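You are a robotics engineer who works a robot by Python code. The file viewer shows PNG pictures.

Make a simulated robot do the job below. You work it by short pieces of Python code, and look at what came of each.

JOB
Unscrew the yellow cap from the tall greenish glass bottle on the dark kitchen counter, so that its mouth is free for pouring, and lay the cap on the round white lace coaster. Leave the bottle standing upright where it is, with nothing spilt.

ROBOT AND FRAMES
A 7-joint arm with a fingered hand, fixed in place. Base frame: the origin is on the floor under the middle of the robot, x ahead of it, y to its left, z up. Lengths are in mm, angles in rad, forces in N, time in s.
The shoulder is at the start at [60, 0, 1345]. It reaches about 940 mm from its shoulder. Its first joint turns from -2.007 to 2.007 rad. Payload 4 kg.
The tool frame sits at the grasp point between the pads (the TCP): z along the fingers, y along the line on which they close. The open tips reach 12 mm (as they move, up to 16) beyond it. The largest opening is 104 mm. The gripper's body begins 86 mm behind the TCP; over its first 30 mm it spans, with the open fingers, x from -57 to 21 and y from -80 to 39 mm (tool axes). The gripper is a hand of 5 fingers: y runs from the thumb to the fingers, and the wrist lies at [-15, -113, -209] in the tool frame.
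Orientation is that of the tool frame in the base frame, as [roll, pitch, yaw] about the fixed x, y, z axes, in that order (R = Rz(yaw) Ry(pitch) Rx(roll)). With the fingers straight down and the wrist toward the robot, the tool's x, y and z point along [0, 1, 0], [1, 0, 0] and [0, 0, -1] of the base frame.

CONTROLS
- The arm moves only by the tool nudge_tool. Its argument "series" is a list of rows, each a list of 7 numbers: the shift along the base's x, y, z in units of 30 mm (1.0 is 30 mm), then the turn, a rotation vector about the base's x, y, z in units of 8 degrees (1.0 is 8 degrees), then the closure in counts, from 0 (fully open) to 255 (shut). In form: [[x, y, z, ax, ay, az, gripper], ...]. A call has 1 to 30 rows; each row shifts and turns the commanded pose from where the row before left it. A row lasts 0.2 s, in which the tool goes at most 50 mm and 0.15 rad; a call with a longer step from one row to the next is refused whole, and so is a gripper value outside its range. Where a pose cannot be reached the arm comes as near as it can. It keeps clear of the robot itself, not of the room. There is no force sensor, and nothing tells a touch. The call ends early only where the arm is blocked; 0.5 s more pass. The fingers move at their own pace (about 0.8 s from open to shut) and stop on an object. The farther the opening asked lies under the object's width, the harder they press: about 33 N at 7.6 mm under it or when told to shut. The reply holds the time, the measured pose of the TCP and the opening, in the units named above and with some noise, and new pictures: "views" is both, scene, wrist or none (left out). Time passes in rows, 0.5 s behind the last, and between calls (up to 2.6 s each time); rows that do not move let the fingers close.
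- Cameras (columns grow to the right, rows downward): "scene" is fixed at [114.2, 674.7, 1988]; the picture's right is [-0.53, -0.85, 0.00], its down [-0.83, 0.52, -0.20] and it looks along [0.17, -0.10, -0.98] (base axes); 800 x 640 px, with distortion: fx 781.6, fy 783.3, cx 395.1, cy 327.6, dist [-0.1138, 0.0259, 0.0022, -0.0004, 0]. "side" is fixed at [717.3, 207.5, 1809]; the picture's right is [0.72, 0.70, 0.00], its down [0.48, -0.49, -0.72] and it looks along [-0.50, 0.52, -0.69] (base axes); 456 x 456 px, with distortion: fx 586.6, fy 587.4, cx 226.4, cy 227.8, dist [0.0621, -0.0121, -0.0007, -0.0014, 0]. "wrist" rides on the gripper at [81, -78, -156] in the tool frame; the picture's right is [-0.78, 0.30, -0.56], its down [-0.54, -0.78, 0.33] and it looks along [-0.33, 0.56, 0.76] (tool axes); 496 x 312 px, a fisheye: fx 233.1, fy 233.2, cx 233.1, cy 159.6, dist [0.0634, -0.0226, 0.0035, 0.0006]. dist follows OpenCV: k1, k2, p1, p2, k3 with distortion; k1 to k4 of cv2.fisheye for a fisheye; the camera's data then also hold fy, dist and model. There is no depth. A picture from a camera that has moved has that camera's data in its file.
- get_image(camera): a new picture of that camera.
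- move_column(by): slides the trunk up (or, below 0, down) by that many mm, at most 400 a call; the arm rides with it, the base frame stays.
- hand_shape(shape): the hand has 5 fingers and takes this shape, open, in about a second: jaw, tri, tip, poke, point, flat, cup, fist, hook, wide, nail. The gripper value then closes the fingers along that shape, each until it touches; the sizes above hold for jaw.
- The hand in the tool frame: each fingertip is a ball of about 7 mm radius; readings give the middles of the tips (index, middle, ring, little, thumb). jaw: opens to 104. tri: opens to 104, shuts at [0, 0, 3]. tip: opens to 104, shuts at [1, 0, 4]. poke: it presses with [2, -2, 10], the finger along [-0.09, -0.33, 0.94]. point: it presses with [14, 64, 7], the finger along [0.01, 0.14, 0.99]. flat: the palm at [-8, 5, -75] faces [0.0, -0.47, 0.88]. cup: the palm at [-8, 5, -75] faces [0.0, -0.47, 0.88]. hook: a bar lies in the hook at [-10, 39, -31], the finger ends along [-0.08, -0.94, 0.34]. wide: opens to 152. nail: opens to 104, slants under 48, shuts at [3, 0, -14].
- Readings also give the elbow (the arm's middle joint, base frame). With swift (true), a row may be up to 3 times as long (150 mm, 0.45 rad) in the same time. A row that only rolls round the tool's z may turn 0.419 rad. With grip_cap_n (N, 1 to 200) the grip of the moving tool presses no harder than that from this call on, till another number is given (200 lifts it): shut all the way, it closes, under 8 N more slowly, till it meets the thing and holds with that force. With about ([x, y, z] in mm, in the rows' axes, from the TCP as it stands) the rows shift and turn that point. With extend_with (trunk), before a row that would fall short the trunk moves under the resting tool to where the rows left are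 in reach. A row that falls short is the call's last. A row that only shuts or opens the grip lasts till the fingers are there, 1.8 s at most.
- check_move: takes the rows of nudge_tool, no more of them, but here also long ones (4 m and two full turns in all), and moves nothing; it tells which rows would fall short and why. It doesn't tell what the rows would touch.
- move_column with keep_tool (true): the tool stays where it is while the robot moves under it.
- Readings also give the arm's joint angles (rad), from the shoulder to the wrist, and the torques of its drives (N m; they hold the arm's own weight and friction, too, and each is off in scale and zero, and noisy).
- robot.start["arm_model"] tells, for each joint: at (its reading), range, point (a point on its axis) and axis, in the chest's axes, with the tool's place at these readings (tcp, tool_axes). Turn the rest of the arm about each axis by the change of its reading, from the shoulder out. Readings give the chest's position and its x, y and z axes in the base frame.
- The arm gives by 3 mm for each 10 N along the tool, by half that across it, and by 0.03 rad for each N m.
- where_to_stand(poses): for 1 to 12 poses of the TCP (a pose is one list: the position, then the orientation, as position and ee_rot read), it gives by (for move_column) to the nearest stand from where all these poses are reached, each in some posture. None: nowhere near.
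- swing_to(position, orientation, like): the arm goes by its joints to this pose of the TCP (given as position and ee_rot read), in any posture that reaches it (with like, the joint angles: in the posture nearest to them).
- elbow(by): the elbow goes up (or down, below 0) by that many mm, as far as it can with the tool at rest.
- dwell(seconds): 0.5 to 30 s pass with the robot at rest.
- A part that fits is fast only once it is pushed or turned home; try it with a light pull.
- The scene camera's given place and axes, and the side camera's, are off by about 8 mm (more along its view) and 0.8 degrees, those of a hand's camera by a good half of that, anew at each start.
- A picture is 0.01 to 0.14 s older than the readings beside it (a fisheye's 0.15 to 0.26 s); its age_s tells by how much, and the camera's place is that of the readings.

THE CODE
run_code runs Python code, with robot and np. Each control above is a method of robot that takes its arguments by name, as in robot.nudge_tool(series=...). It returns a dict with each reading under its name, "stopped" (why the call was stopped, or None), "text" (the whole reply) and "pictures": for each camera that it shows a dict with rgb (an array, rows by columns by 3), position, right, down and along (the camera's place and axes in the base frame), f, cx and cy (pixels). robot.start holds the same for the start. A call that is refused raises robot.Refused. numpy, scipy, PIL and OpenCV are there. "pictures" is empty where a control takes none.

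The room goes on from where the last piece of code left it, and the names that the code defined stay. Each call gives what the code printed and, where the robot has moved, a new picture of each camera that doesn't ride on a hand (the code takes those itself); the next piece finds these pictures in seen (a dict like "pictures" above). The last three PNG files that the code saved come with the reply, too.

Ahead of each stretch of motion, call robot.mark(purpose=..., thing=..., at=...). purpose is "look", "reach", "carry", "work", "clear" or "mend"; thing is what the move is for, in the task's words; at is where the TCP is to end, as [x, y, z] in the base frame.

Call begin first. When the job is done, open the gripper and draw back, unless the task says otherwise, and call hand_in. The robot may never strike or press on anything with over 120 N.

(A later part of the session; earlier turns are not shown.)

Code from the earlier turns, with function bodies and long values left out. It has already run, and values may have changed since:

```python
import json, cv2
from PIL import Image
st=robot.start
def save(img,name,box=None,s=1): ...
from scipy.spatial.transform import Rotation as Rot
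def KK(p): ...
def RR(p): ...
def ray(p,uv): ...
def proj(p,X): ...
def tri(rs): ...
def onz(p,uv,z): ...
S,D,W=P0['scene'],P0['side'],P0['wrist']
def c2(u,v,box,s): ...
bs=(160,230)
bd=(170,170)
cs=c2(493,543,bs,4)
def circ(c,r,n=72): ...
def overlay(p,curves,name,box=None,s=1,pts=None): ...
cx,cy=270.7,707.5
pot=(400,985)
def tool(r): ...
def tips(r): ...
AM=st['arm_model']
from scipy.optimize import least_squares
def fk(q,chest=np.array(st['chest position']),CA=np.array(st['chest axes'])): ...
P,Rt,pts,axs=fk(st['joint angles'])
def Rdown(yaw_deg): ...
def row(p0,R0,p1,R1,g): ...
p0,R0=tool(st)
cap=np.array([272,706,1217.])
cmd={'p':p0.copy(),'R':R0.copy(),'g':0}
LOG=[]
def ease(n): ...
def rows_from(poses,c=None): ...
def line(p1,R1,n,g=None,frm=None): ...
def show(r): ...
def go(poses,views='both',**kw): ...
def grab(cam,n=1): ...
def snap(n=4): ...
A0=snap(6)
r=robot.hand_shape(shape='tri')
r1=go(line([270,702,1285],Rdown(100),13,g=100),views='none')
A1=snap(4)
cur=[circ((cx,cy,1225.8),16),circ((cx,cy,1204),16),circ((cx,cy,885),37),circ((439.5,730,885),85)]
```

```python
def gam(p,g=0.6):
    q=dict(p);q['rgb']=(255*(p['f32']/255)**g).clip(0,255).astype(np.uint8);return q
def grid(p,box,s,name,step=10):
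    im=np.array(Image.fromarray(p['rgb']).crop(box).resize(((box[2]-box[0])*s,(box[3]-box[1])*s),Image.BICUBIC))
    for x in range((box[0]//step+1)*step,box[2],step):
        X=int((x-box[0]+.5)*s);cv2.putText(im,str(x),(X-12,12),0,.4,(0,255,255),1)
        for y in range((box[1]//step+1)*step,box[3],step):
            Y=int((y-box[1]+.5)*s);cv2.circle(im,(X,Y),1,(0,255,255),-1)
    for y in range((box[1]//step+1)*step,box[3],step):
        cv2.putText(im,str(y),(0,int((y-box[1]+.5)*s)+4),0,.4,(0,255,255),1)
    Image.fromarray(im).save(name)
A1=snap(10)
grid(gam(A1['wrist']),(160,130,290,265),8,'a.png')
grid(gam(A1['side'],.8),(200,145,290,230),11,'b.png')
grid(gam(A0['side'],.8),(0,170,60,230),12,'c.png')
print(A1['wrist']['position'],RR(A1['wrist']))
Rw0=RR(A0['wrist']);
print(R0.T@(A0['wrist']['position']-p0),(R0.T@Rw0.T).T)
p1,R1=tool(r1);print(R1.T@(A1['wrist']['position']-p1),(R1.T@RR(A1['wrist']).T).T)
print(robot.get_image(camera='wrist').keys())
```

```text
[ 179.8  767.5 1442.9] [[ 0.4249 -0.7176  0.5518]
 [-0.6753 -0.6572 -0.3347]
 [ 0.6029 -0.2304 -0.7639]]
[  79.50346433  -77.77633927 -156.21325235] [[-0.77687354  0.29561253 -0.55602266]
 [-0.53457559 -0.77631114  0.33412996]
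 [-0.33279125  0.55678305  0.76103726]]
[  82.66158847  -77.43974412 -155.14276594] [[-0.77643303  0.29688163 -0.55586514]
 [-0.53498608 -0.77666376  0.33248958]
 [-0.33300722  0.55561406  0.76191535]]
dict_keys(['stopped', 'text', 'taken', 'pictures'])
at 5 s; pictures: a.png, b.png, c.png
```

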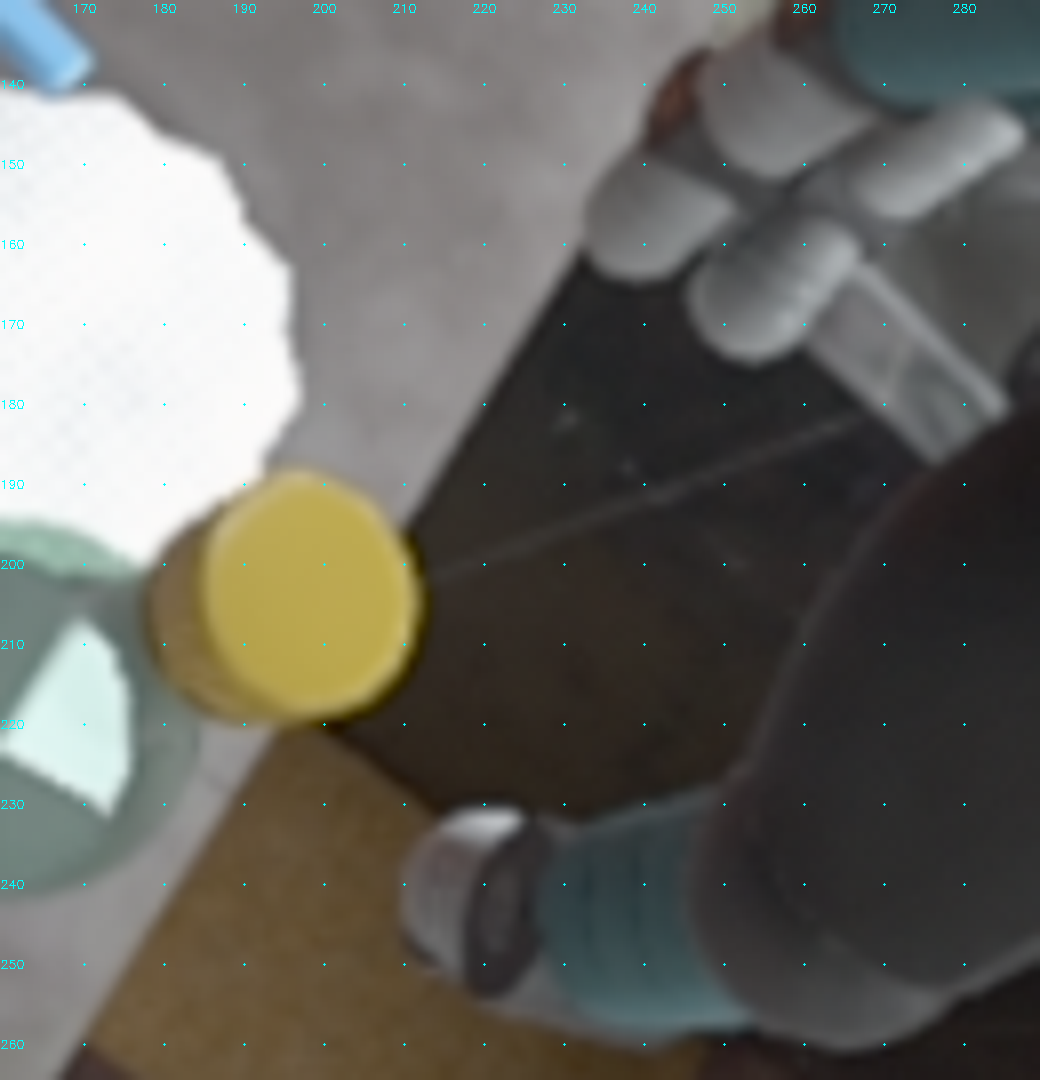

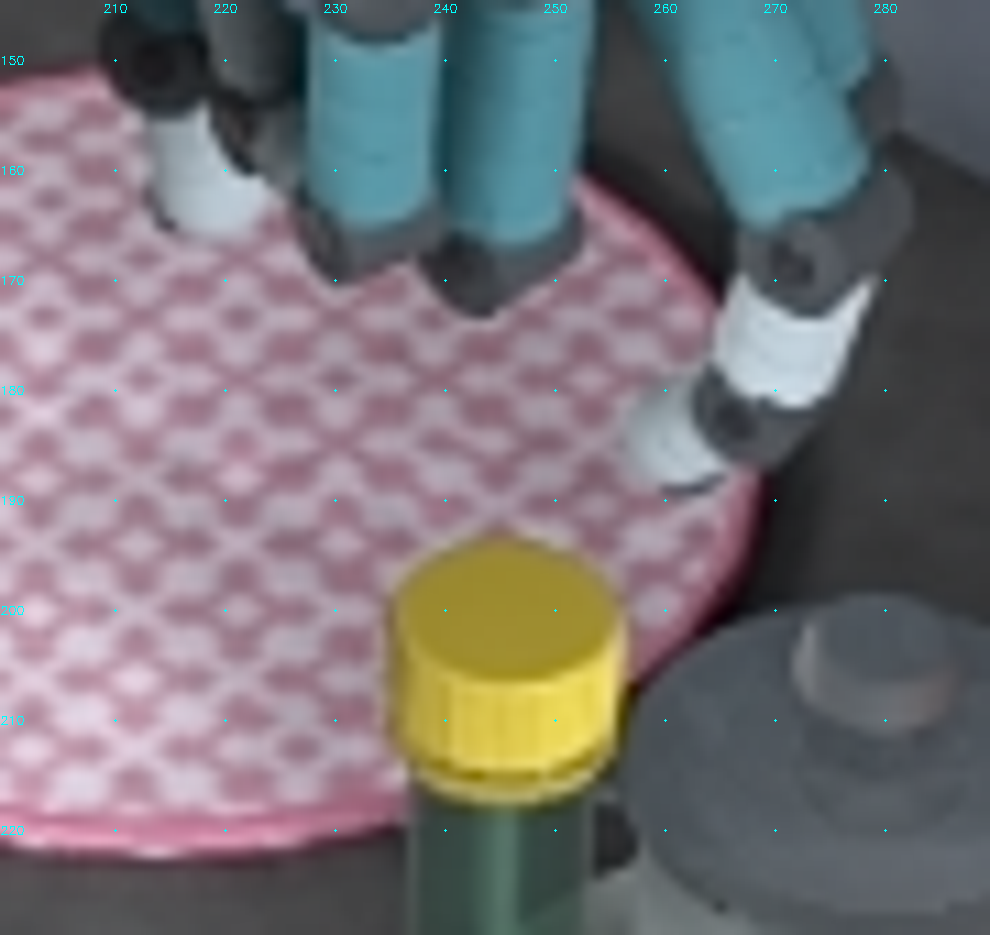

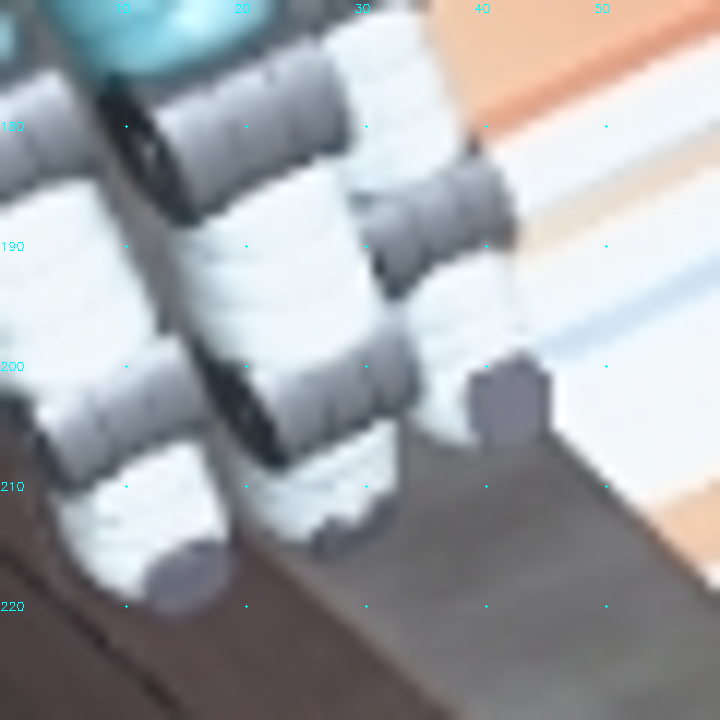

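```python
from scipy import ndimage as ndi
def subcontour(val,seed,thr,s=4):
    v=cv2.resize(val.astype(np.float32),None,fx=s,fy=s,interpolation=cv2.INTER_CUBIC)
    lab,n=ndi.label(v>thr);m=ndi.binary_fill_holes(lab==lab[int(seed[1]*s),int(seed[0]*s)])
    c=max(cv2.findContours(m.astype(np.uint8),cv2.RETR_EXTERNAL,cv2.CHAIN_APPROX_NONE)[0],key=len)[:,0]
    return (c+.5)/s-.5
def coast(p):
    seed=proj(p,[445,725,885])[0];v=p['f32'].min(2)
    hi=np.median(v[int(seed[1])-6:int(seed[1])+6,int(seed[0])-6:int(seed[0])+6])
    c=subcontour(v,seed,(hi+75)/2)
    return c[::max(1,len(c)//150)]
def rays(p,uv):
    pt=np.array(uv,float).reshape(-1,1,2)
    if p['model']=='fisheye': n=cv2.fisheye.undistortPoints(pt,KK(p),np.array(p['dist'],float))[:,0]
    else: n=cv2.undistortPoints(pt,KK(p),np.array(p['dist'],float))[:,0]
    d=np.c_[n,np.ones(len(n))]@RR(p);return d/np.linalg.norm(d,axis=1)[:,None]
def onzs(p,uv,z):
    d=rays(p,uv);return p['position']+d*((z-p['position'][2])/d[:,2])[:,None]
import matplotlib; matplotlib.use('Agg'); import matplotlib.pyplot as plt
fig,ax=plt.subplots(2,1,figsize=(10,12))
CO={}
for nm,p in (('S0',A0['scene']),('D0',A0['side']),('W0',A0['wrist']),('W1',A1['wrist'])):
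    c=coast(p);CO[nm]=c;X=onzs(p,c,885);ax[0].plot(X[:,0],X[:,1],'.-',label=nm)
    m=X.mean(0);ax[1].plot(np.degrees(np.arctan2(X[:,1]-m[1],X[:,0]-m[0])),np.hypot(X[:,0]-m[0],X[:,1]-m[1]),'.')
ax[0].legend();ax[0].axis('equal');plt.savefig('a.png');plt.close()
grid(gam(A0['wrist']),(30,25,110,85),12,'b.png')
grid(gam(A0['wrist']),(190,115,290,290),6,'c.png')
```

```text
Traceback (most recent call last):
  File "code7", line 20, in <module>
    import matplotlib; matplotlib.use('Agg'); import matplotlib.pyplot as plt
    ^^^^^^^^^^^^^^^^^
ModuleNotFoundError: No module named 'matplotlib'
at 5 s; pictures: none, as the robot has not moved
```

```python
CO={};im=np.full((900,900,3),255,np.uint8)
for (nm,p),col in zip((('S0',A0['scene']),('D0',A0['side']),('W0',A0['wrist']),('W1',A1['wrist'])),((255,0,0),(0,160,0),(0,0,255),(0,0,0))):
    c=coast(p);CO[nm]=c;X=onzs(p,c,885)
    for x in X: cv2.circle(im,(int(450+(x[0]-440)*4),int(450-(x[1]-730)*4)),2,col,-1)
Image.fromarray(im).save('a.png')
grid(gam(A0['wrist']),(30,25,110,85),12,'b.png')
grid(gam(A0['wrist']),(190,115,290,290),6,'c.png')
```

```text
at 5 s; pictures: a.png, b.png, c.png
```

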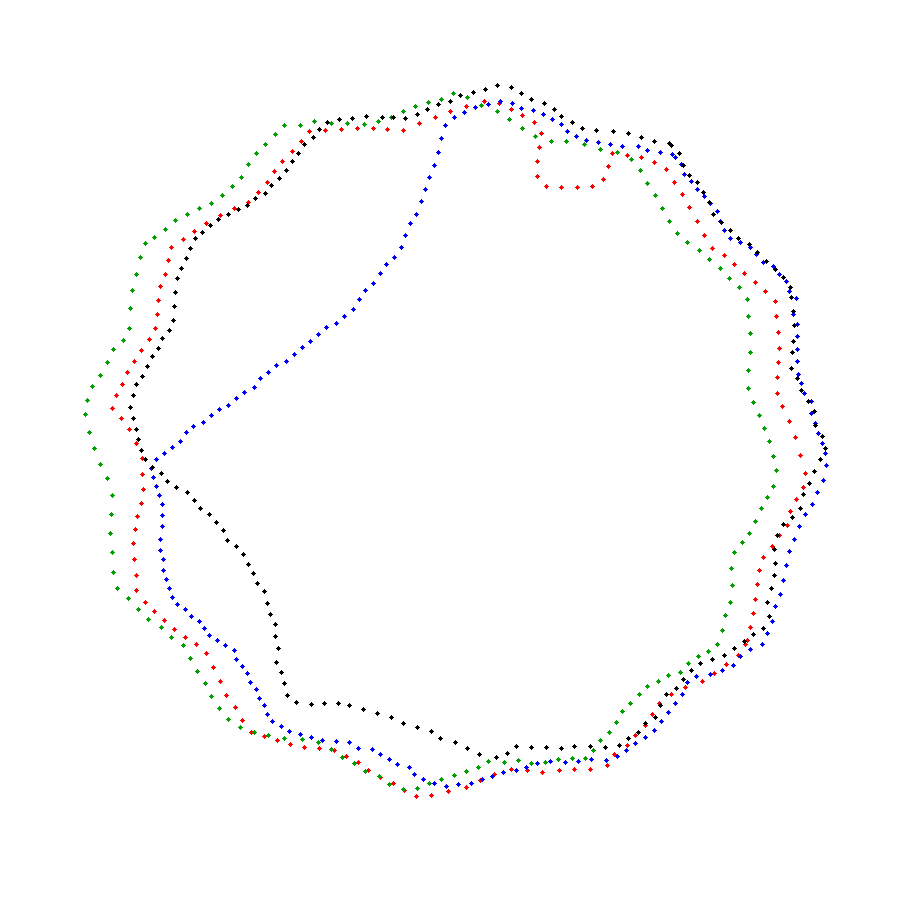

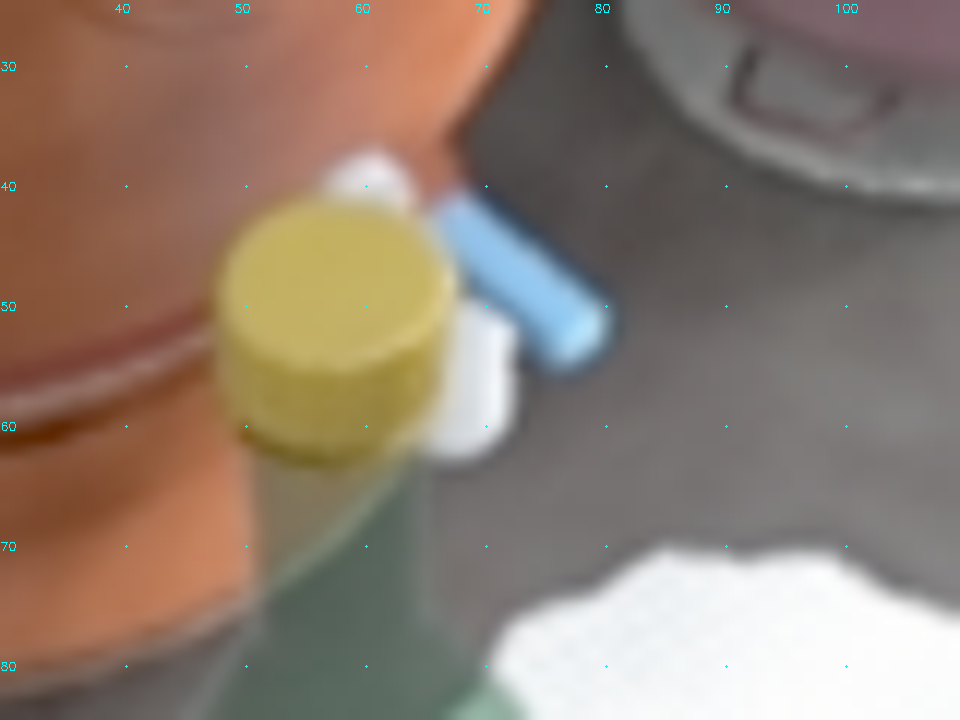

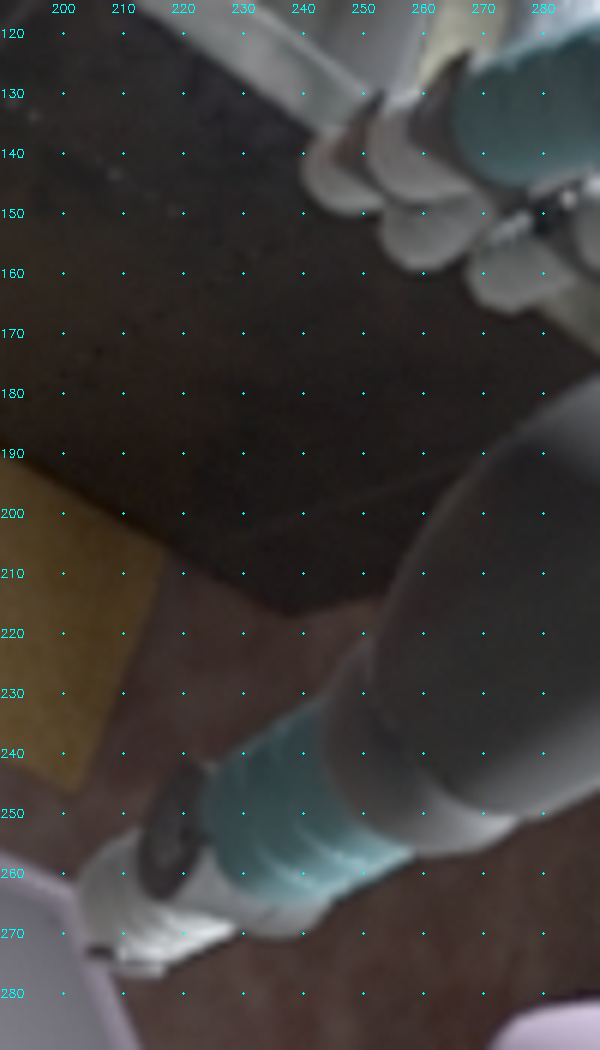

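```python
MNT_p=np.array([80.7,-77.8,-156.0]);MNT_R=(R0.T@Rw0.T).T   # rows: right,down,along in tool axes
def adj(p,x):
    q=dict(p);R=RR(p);q['position']=np.array(p['position'])+R.T@x[:3]
    R2=Rot.from_rotvec(np.radians(x[3:6])).as_matrix()@R
    q['right'],q['down'],q['along']=R2;return q
def tool_from_cam(p):
    R=RR(p).T@MNT_R;u,s,vt=np.linalg.svd(R);R=u@vt
    return p['position']-R@MNT_p,R
def wtool(p):
    q=dict(p);q['position']=MNT_p;q['right'],q['down'],q['along']=MNT_R;return q
WT=wtool(W)
def tipsW(A,ft):
    p,R=tool_from_cam(A['wrist']);return p+np.array(ft)@R.T
print(tool_from_cam(A0['wrist'])[0],tool_from_cam(A1['wrist'])[0])
ft0=np.array(st['fingertips']);ft1=np.array(r1['fingertips'])
# clean coaster outlines
VW={'S0':(A0['scene'],0),'D0':(A0['side'],1),'W0':(A0['wrist'],2),'W1':(A1['wrist'],2)}
for k,(p,i) in VW.items():
    X=onzs(p,CO[k],885);m=np.array([441,730]) if k!='D0' else np.array([435,731])
    if k[0]=='W': m=np.array([447,731])
    CO[k]=CO[k][np.hypot(*(X[:,:2]-m).T)>78.5]
capobs=[(A0['scene'],0,cs),(A0['side'],1,(245.3,200.2)),(A0['wrist'],2,(57.5,48.2)),(A1['wrist'],2,(198.5,203.7))]
tipobs=[(WT,2,ft1[0],(240,157.3),1.),(WT,2,ft1[1],(253.5,166.5),1.),(WT,2,ft1[4],(219.5,239.5),1.5),
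        (WT,2,ft0[0],(247,142.7),1.),(WT,2,ft0[1],(260,152.5),1.),(WT,2,ft0[2],(274,159.5),1.),(WT,2,ft0[4],(211,266),1.5),
        (A1['side'],1,tipsW(A1,ft1)[1],(261,184),1.),(A1['side'],1,tipsW(A1,ft1)[4],(218.5,161),1.),
        (A0['side'],1,tipsW(A0,ft0)[0],(39.5,202),1.),(A0['side'],1,tipsW(A0,ft0)[1],(25.5,209.5),1.),(A0['side'],1,tipsW(A0,ft0)[2],(12,214),1.),
        (A0['scene'],0,tipsW(A0,ft0)[4],(681,346),3.),(A0['scene'],0,tipsW(A0,ft0)[0],(596,229),3.)]
tapobs=[(A0['scene'],0,c2(138,350,bs,4)),(A0['side'],1,c2(663,522,bd,4)),(A0['wrist'],2,(77.7,52)),(A1['wrist'],2,(167.5,138))]
def resid(x,verbose=False):
    cams=x[:18].reshape(3,6);C=x[18:21];K=x[21:24];r0,a,ph=x[24:27];T=x[27:30]
    out=[cams[0]/[5,5,9,.5,.5,.5],cams[1]/[5,5,9,.5,.5,.5],cams[2]/[3,3,5,.3,.3,.3]]
    for p,i,uv in capobs:
        e=proj(adj(p,cams[i]),C)[0]-uv;out.append(e/.4)
        if verbose: print('cap',i,e.round(2))
    for p,i,uv in tapobs:
        e=proj(adj(p,cams[i]),T)[0]-uv;out.append(e/1.)
        if verbose: print('tap',i,e.round(2))
    for p,i,X,uv,s in tipobs:
        e=proj(adj(p,cams[i]),X)[0]-uv;out.append(e/s)
        if verbose: print('tip',i,e.round(2))
    for k,(p,i) in VW.items():
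        X=onzs(adj(p,cams[i]),CO[k],K[2])-K;th=np.arctan2(X[:,1],X[:,0])
        e=np.hypot(X[:,0],X[:,1])-(r0+a*np.abs(((th-ph)*12/(2*np.pi))%1-.5)*2);out.append(e/(2.5 if i<2 else 4))
        if verbose: print(k,e.mean().round(2),e.std().round(2))
    return np.concatenate(out)
x0=np.r_[np.zeros(18),271,707,1226,440,730,885,81,6,-0.08,415,777,1052]
sol=least_squares(resid,x0,loss='soft_l1');x=sol.x;resid(x,True)
sd=np.sqrt(np.diag(np.linalg.inv(sol.jac.T@sol.jac)))
print(x[:18].reshape(3,6).round(2));print('cap',x[18:21].round(1),sd[18:21].round(1),'coaster',x[21:27].round(2),sd[21:24].round(1),'tap',x[27:].round(1))
```

```text
[ 153.62403073  418.10389807 1364.11563093] [ 269.68840832  701.80797829 1286.35619676]
cap 0 [ 0.08 -0.1 ]
cap 1 [-0.41  0.15]
cap 2 [-0.03 -0.54]
cap 2 [-0.24 -0.06]
tap 0 [-0.25  0.29]
tap 1 [0.39 0.  ]
tap 2 [-0.26  0.01]
tap 2 [0.97 0.88]
tip 2 [-0.26  0.26]
tip 2 [-0.06  1.06]
tip 2 [-0.12  0.01]
tip 2 [0.33 0.66]
tip 2 [-0.29 -0.06]
tip 2 [0.49 0.27]
tip 2 [ 0.14 -1.98]
tip 1 [0.11 0.01]
tip 1 [ 1.37 -0.82]
tip 1 [-0.65 -0.11]
tip 1 [ 0.69 -0.45]
tip 1 [-0.04  0.18]
tip 0 [-2.9  -1.07]
tip 0 [-2.11  0.33]
S0 -0.18 0.82
D0 0.07 0.39
W0 0.1 0.66
W1 -0.03 0.86
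[[-1.1  -4.6  10.02  0.26  0.14  1.23]
 [ 0.66 -4.02  3.45  0.41 -0.14  0.31]
 [-3.45  2.9  -5.67  0.24  0.12  0.16]]
cap [ 271.3  708.8 1222.2] [0.8 0.7 1.1] coaster [ 4.3936e+02  7.3516e+02  8.8123e+02  8.0350e+01  6.5300e+00 -8.0000e-02] [1.7 1.2 2.2] tap [ 415.   783.5 1043.7]
at 5 s; pictures: none, as the robot has not moved
```

```python
CAMS=x[:18].reshape(3,6).copy();CAP=x[18:21].copy();COAST=x[21:24].copy();TAP=x[27:30].copy()
def cal(A): return {k:adj(A[k],CAMS[i]) for i,k in enumerate(('scene','side','wrist'))}
off=np.array([-0.5,0.8,0])
tgt=np.r_[CAP[:2],1217.5]-Rdown(100)@off
print(tgt,robot.check_move(series=rows_from(line(tgt,Rdown(100),6,g=140)))['text'])
robot.mark(purpose='reach',thing='yellow cap',at=[round(float(v),1) for v in tgt])
ps=line(tgt,Rdown(100),7,g=140)
# finish the sideways part early
for i,(p,R,g) in enumerate(ps):
    s=min(1,(i+1)/4);p[:2]=cmd['p'][:2]+(tgt[:2]-cmd['p'][:2])*s
r2=go(ps,views='none')
A2=snap(8);B=cal(A2)
print(tool_from_cam(A2['wrist'])[0])
cur=[circ(CAP,16),circ(CAP-[0,0,18],16)]
T2=tipsW(A2,r2['fingertips'])
overlay(gam(B['wrist']),cur,'a.png',(180,140,300,260),8,T2)
overlay(gam(B['side'],.8),cur,'b.png',(200,160,290,250),10,T2)
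```

```text
[ 270.43304815  709.1234061  1217.5       ] every row is in reach
fingertips at the last pose, as now bent (base frame): [[308.0, 723.0, 1214.0], [311.0, 705.0, 1214.0], [268.0, 681.0, 1273.0], [269.0, 670.0, 1280.0], [231.0, 700.0, 1215.0]]
t 6.6 stopped None pos [ 270.9  706.3 1217.7] err [ 0.5 -2.8  0.2] rot err deg [ 0.28  0.08 -0.25] yaw 99.8
 open 46.4 tips [[9.1, 31.0, 3.9], [-8.9, 30.1, 4.3], [-25.9, -7.5, -55.1], [-35.6, -7.6, -60.7], [-0.4, -31.3, 3.1]]
 q [-1.361, 1.218, 0.253, 0.473, -0.881, 1.321, 1.426] tau [0.06, -30.42, -0.04, -5.62, -0.8, -0.1, 0.05] chest [1.4, 3.8, 1345.2]
[ 269.05028776  706.52231924 1216.63885715]
at 7 s; pictures: scene, side, a.png, b.png
```

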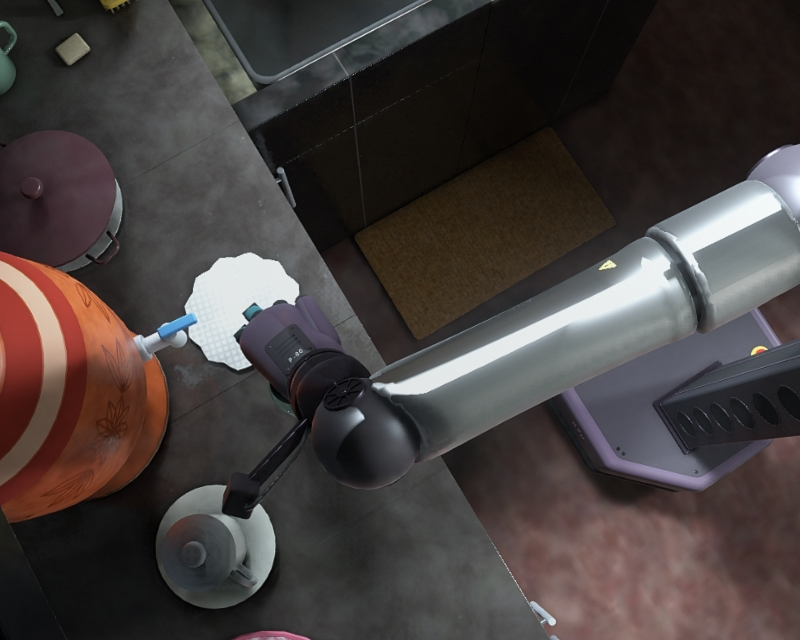

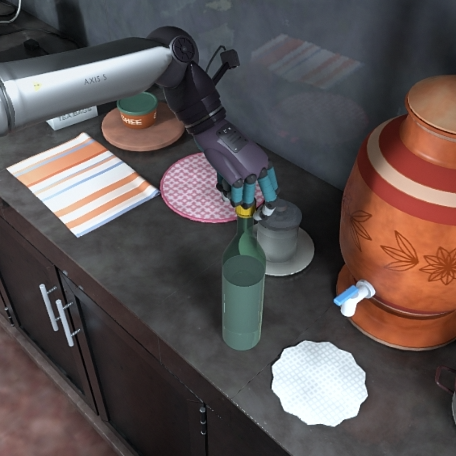

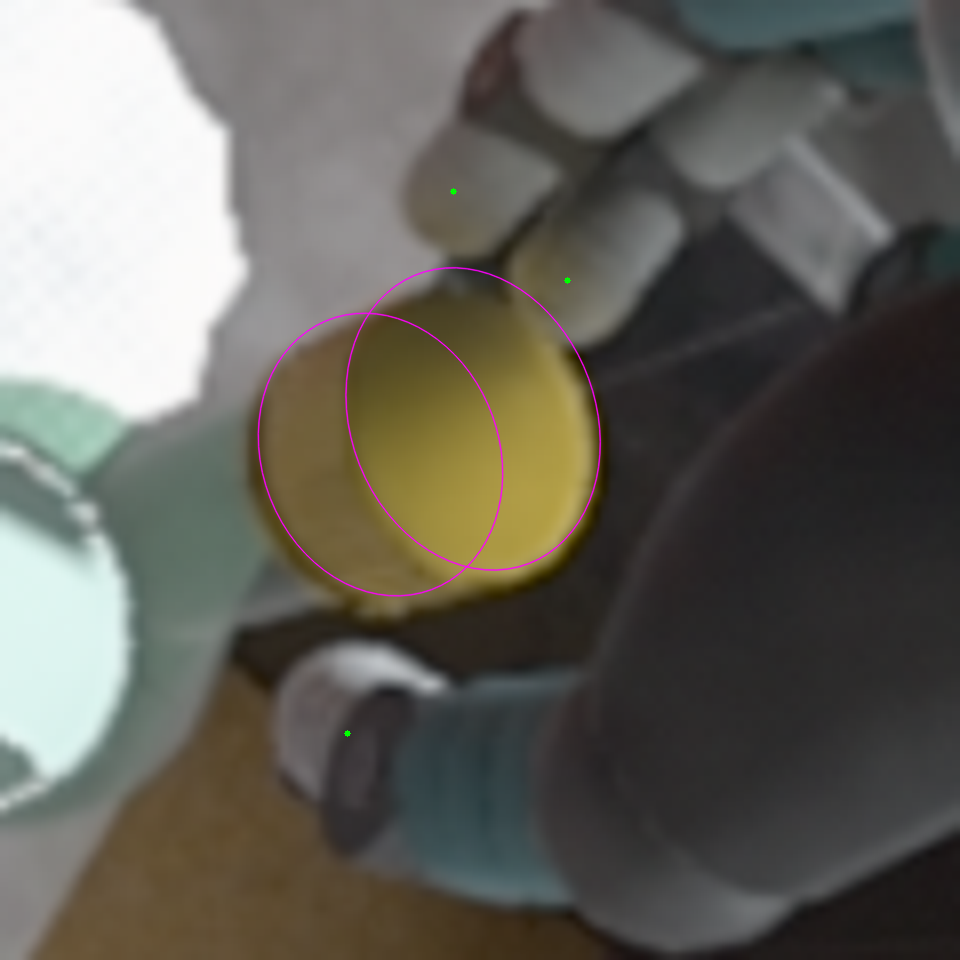

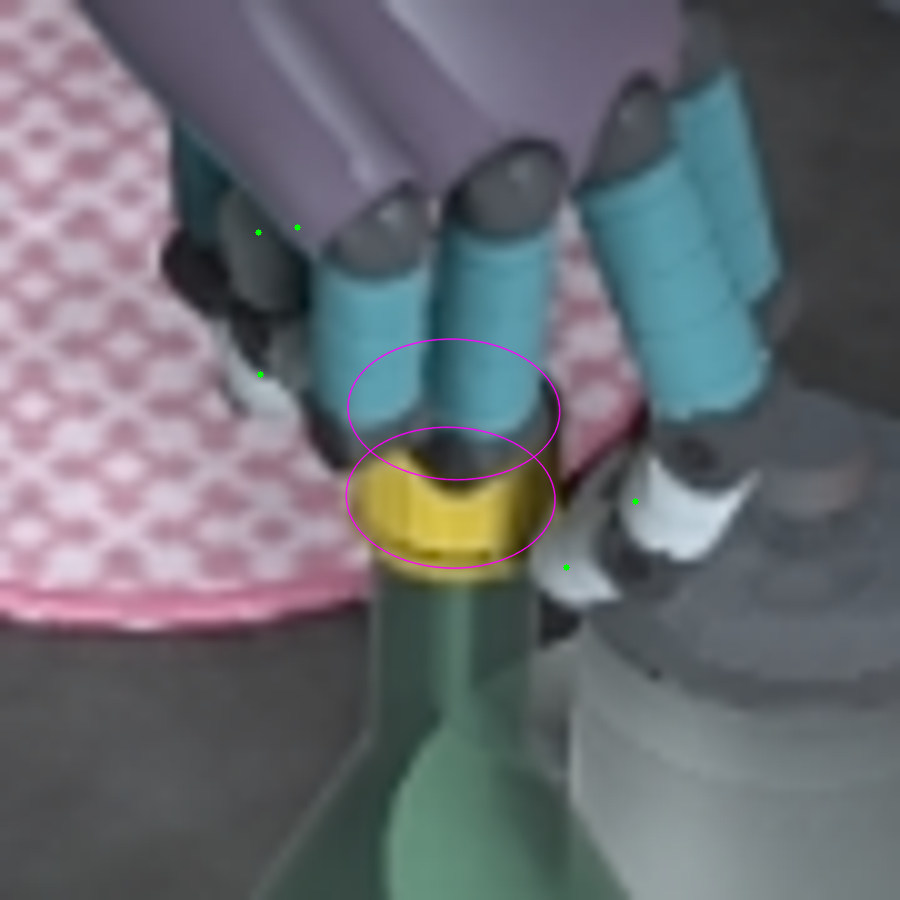

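```python
WTc=adj(WT,CAMS[2])
def yel(p):
    f=p['f32'];return (np.minimum(f[...,0],f[...,1]*1.15)-f[...,2])/(f.max(2)+12)
for nm,A,box in (('a.png',A2,(195,160,275,235)),):
    y=yel(A['wrist']);q=dict(A['wrist']);q['rgb']=np.repeat((y*255).clip(0,255).astype(np.uint8)[...,None],3,2)
    grid(q,box,12,nm)
    grid(gam(A['wrist'],.5),box,12,'b.png')
for r_ in (st,r1,r2):
    print(r_['position'],fk(r_['joint angles'],np.array(r_['chest position']),np.array(r_['chest axes']))[0].round(1),r_['chest axes'])
```

```text
[153.6, 419.3, 1363.9] [ 153.8  416.5 1363.8] [[1.0, 0.0, -0.0001], [0.0, 1.0, -0.0018], [0.0001, 0.0018, 1.0]]
[269.9, 699.9, 1287.3] [ 272.1  697.  1287.8] [[1.0, 0.0, -0.0004], [0.0, 1.0, -0.003], [0.0004, 0.003, 1.0]]
[270.9, 706.3, 1217.7] [ 272.   704.5 1219.1] [[1.0, 0.0, -0.0005], [0.0, 1.0, -0.0031], [0.0005, 0.0031, 1.0]]
at 7 s; pictures: a.png, b.png
```

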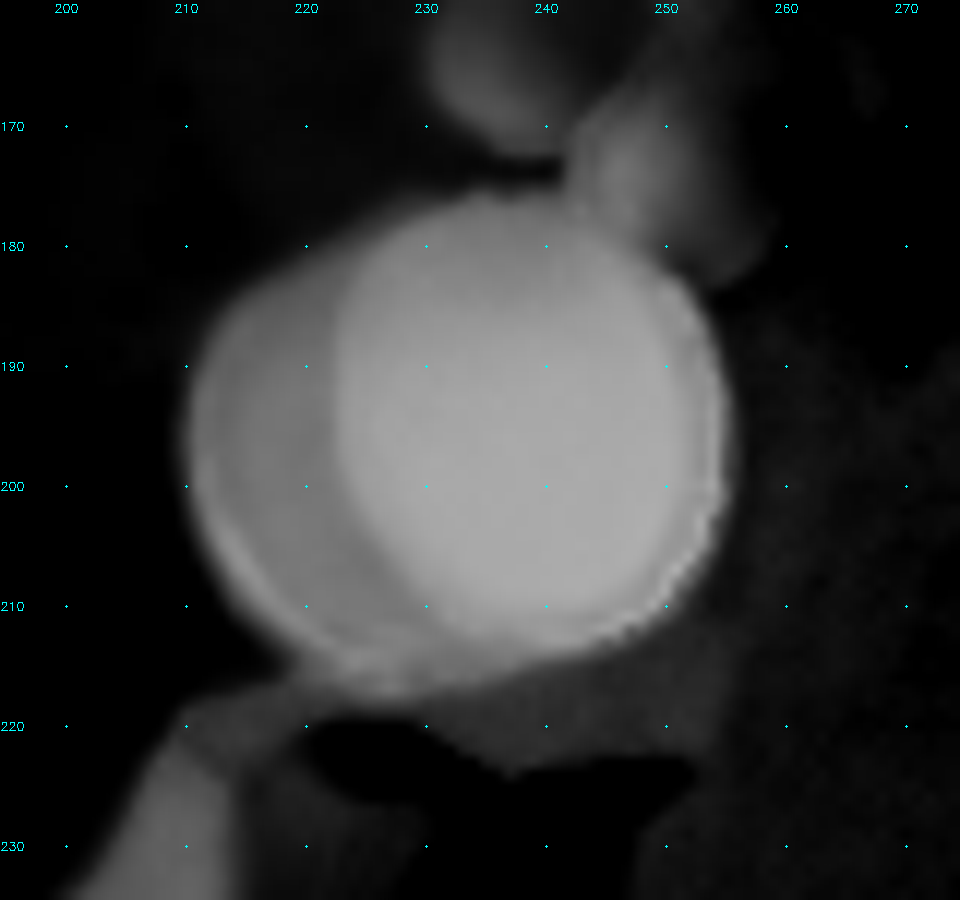

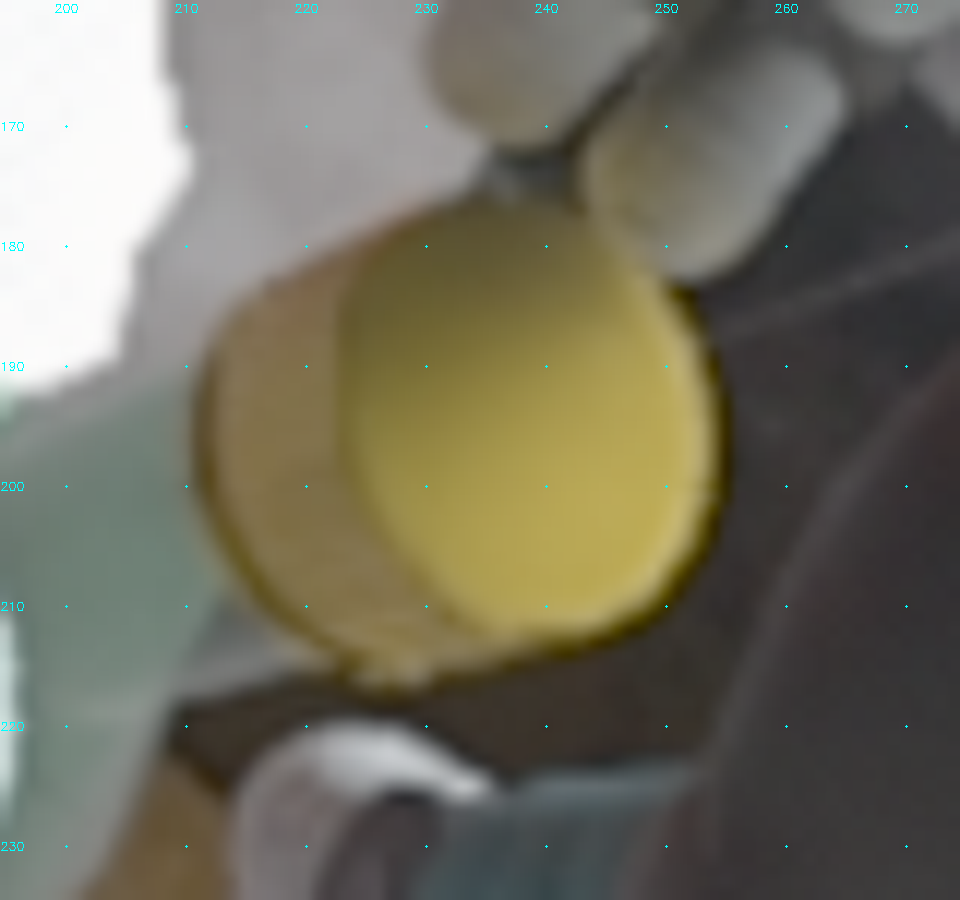

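```python
ft2=np.array(r2['fingertips'])
def shifted(p,d):
    q=dict(p);q['position']=p['position']+d;return q
def resid2(x):
    base=resid(x[:30]);cams=x[:18].reshape(3,6);C=x[18:21];d=x[30:33]
    pw=shifted(A2['wrist'],d);pc,Rc=tool_from_cam(pw)
    out=[base,(pc-(np.array(r2['position'])+tool_from_cam(A2['wrist'])[0])/2)/1.2,(proj(adj(pw,cams[2]),C)[0]-(238.3,194.5))/.4]
    for i,uv,s in ((0,(238.3,164),.8),(1,(251.3,174.7),.8),(4,(224.5,229.5),1.5)): out.append((proj(adj(WT,cams[2]),ft2[i])[0]-uv)/s)
    out.append((proj(adj(A2['side'],cams[1]),pc+Rc@ft2[1])[0]-(257,216))/1.)
    return np.concatenate(out)
sol2=least_squares(resid2,np.r_[x,0,0,0],loss='soft_l1');x2=sol2.x
print(x2[:18].reshape(3,6).round(2),x2[18:24].round(1),x2[30:].round(2),resid2(x2)[-13:].round(1))
pc,Rc=tool_from_cam(shifted(A2['wrist'],x2[30:33]));print('tcp',pc,'cap in tool',Rc.T@(x2[18:21]-pc))
CAMS=x2[:18].reshape(3,6).copy();CAP=x2[18:21].copy();COAST=x2[21:24].copy();WTc=adj(WT,CAMS[2])
for z in (-7,-5,-3): print(z,onz(WTc,(238.3,194.5),z).round(2))
C=onz(WTc,(238.3,194.5),(Rc.T@(x2[18:21]-pc))[2])
q=dict(WTc);q['rgb']=gam(A2['wrist'],.5)['rgb']
overlay(q,[circ(C,15.7),circ(C+[0,0,18],15.7),circ(C+[0,0,21],15)],'a.png',(195,150,275,245),10,ft2)
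```

```text
[[-1.49 -4.07  9.73  0.25  0.11  1.27]
 [ 0.94 -3.7   3.33  0.39 -0.13  0.28]
 [-4.    2.56 -6.16  0.29  0.08  0.17]] [ 271.   709.  1221.9  439.1  735.2  880.8] [1.9  0.74 0.95] [ 0.8  0.7  0.4  0.  -0.3 -2.1 -0.6 -0.6 -0.1 -0.7  1.1  0.4  0.1]
tcp [ 270.94839317  707.26087361 1217.59058522] cap in tool [ 1.70152461  0.3478155  -4.28259918]
-7 [ 3.13 -1.27 -7.  ]
-5 [ 2.05 -0.17 -5.  ]
-3 [ 0.97  0.94 -3.  ]
at 7 s; pictures: a.png
```

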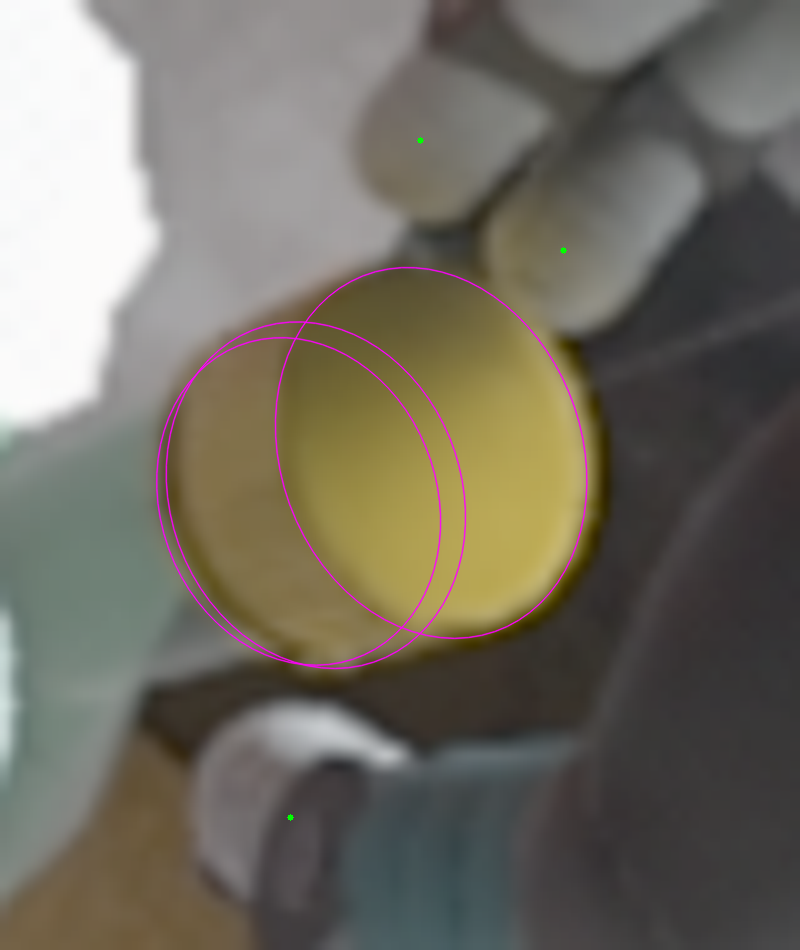

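```python
robot.mark(purpose='reach',thing='yellow cap',at=[269.6,710.9,1217.5])
t=cmd['p']+[-0.8,1.8,0]
r3=go([(t,cmd['R'],152),(t,cmd['R'],164),(t,cmd['R'],176),(t,cmd['R'],190),(t,cmd['R'],255),(t,cmd['R'],255)],views='none')
A3=snap(8)
def lk(a,b,box):
    # shift of b against a inside box (pixels)
    ga=cv2.GaussianBlur(a['f32'],(0,0),.8);gb=cv2.GaussianBlur(b['f32'],(0,0),.8)
    yy,xx=np.mgrid[box[1]:box[3],box[0]:box[2]].astype(np.float32)
    def f(v):
        w=np.stack([ndi.map_coordinates(gb[...,c],[yy+v[1],xx+v[0]],order=1) for c in range(3)],-1)
        return (w*v[2]+v[3]-ga[box[1]:box[3],box[0]:box[2]]).ravel()
    return least_squares(f,[0.01,0.01,1,0],loss='soft_l1',f_scale=3,diff_step=None,x_scale=[1,1,.1,10],jac='2-point').x[:2].round(2)
def lk(a,b,box):
    ga=cv2.GaussianBlur(a['f32'],(0,0),.8).astype(float);gb=cv2.GaussianBlur(b['f32'],(0,0),.8).astype(float)
    yy,xx=np.mgrid[box[1]:box[3],box[0]:box[2]].astype(float)
    def f(v):
        w=np.stack([ndi.map_coordinates(gb[...,c],[yy+v[1],xx+v[0]],order=1) for c in range(3)],-1)
        return (w*v[2]+v[3]-ga[box[1]:box[3],box[0]:box[2]]).ravel()
    return least_squares(f,[0.01,0.01,1,0],loss='soft_l1',f_scale=3,x_scale=[1,1,.1,10]).x[:2].round(2)
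BOX={'ring':(239,211,252,222),'shoulder':(219,240,240,268),'liquid':(226,274,262,292),'base':(218,325,266,354),'ref':(268,345,300,390)}
def bottle(A,ref=None):
    ref=ref or A2
    print({k:tuple(float(v) for v in lk(ref['side'],A['side'],b)) for k,b in BOX.items()})
bottle(A3)
def view(A,r,tag=''):
    q=dict(WTc);q['rgb']=gam(A['wrist'],.5)['rgb']
    a=overlay(q,[circ(C,15.7),circ(C+[0,0,18],15.7)],None,(185,140,285,250),8,np.array(r['fingertips']))
    b=np.array(Image.fromarray(gam(A['side'],.75)['rgb']).crop((200,165,295,363)).resize((422,880),Image.BICUBIC))
    Image.fromarray(np.hstack([a,b])).save('v%s.png'%tag)
view(A3,r3)
```

```text
t 8.4 stopped None pos [ 270.1  707.9 1217.8] err [ 0.5 -3.   0.3] rot err deg [ 0.23  0.01 -0.36] yaw 99.6
 open 24.8 tips [[8.5, 20.0, 3.0], [-10.2, 21.2, 3.3], [-24.7, -5.4, -64.5], [-37.5, -4.8, -69.2], [1.6, -16.5, 2.0]]
 q [-1.367, 1.229, 0.253, 0.45, -0.88, 1.33, 1.419] tau [0.74, -29.28, 0.16, -5.83, -0.81, 0.18, -0.07] chest [1.2, 3.9, 1345.2]
{'ring': (-0.51, 0.2), 'shoulder': (-0.03, 0.13), 'liquid': (0.0, 0.08), 'base': (0.0, 0.01), 'ref': (0.0, 0.0)}
at 8 s; pictures: scene, side, v.png
```

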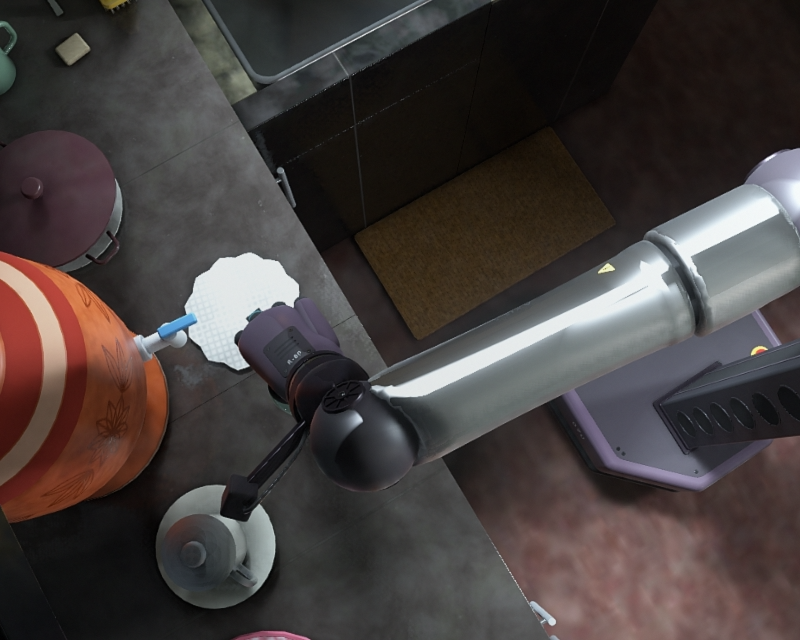

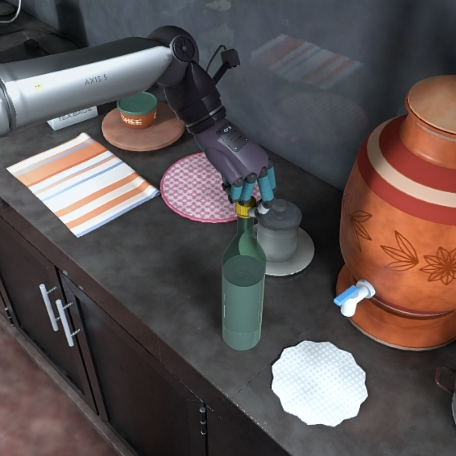

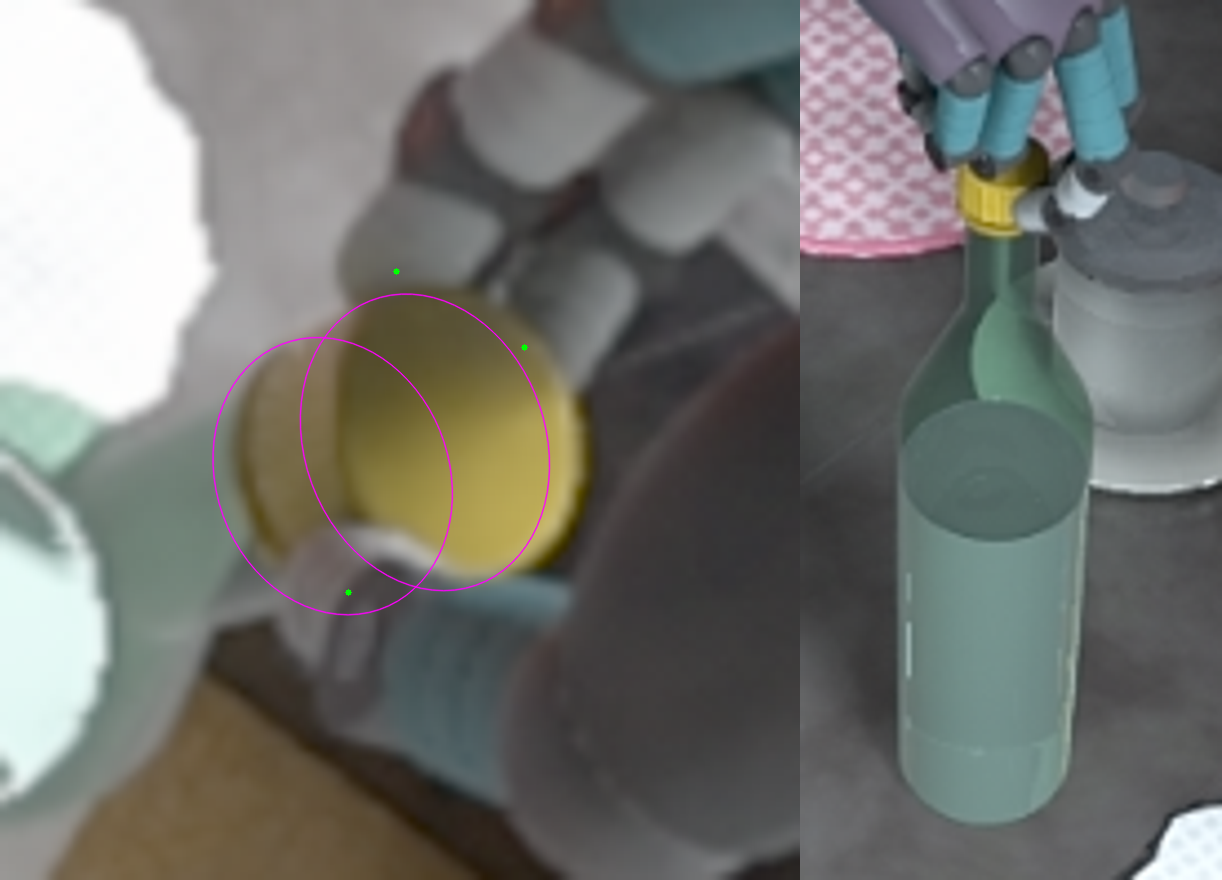

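```python
def wrench(r,ref):
    # rough vertical force (N, up on the hand) from the change of the drive torques
    P,Rt,pts,axs=fk(r['joint angles'],np.array(r['chest position']),np.array(r['chest axes']))
    J=np.c_[np.cross(axs,(P-pts)/1000),axs];dt=np.array(r['joint torques'])-np.array(ref['joint torques'])
    w=np.array([1,1,.5,.5,.12,.12,.08]);pr=np.array([8,8,60,.3,.3,1.])
    A=np.vstack([J/w[:,None],np.diag(1/pr)]);b=np.r_[-dt/w,np.zeros(6)]
    return np.linalg.lstsq(A,b,rcond=None)[0].round(2)
robot.mark(purpose='work',thing='yellow cap',at=[269.8,711.5,1209.5])
r4=go(line(cmd['p']+[0.2,0.6,-8],cmd['R'],4),views='none')
A4=snap(8);bottle(A4);view(A4,r4);print(wrench(r4,r3),wrench(r4,r2))
print('cap in wrist',lk(A3['wrist'],A4['wrist'],(240,188,260,210)),'background',lk(A3['wrist'],A4['wrist'],(150,125,215,170)))
```

```text
t 9.4 stopped None pos [ 269.8  710.4 1216.3] err [-0.  -1.1  6.8] rot err deg [ 0.44 -0.19 -0.25] yaw 99.8
 open 24.3 tips [[9.8, 20.2, 4.4], [-10.2, 21.2, 3.3], [-24.7, -5.4, -64.5], [-37.5, -4.8, -69.2], [1.6, -16.5, 2.0]]
 q [-1.367, 1.236, 0.251, 0.442, -0.881, 1.326, 1.421] tau [0.38, -21.76, -0.08, -2.95, -0.08, 0.18, -0.19] chest [-0.1, 3.0, 1345.0]
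{'ring': (0.02, 0.27), 'shoulder': (0.04, 0.37), 'liquid': (0.22, 0.18), 'base': (0.03, -0.01), 'ref': (0.0, 0.0)}
[-1.14 -1.44  9.42  0.06  0.05 -0.06] [-1.48 -0.41  9.51  0.11 -0.02 -0.12]
cap in wrist [ 0.35 -0.07] background [0.07 0.61]
at 9 s; pictures: scene, side, v.png
```

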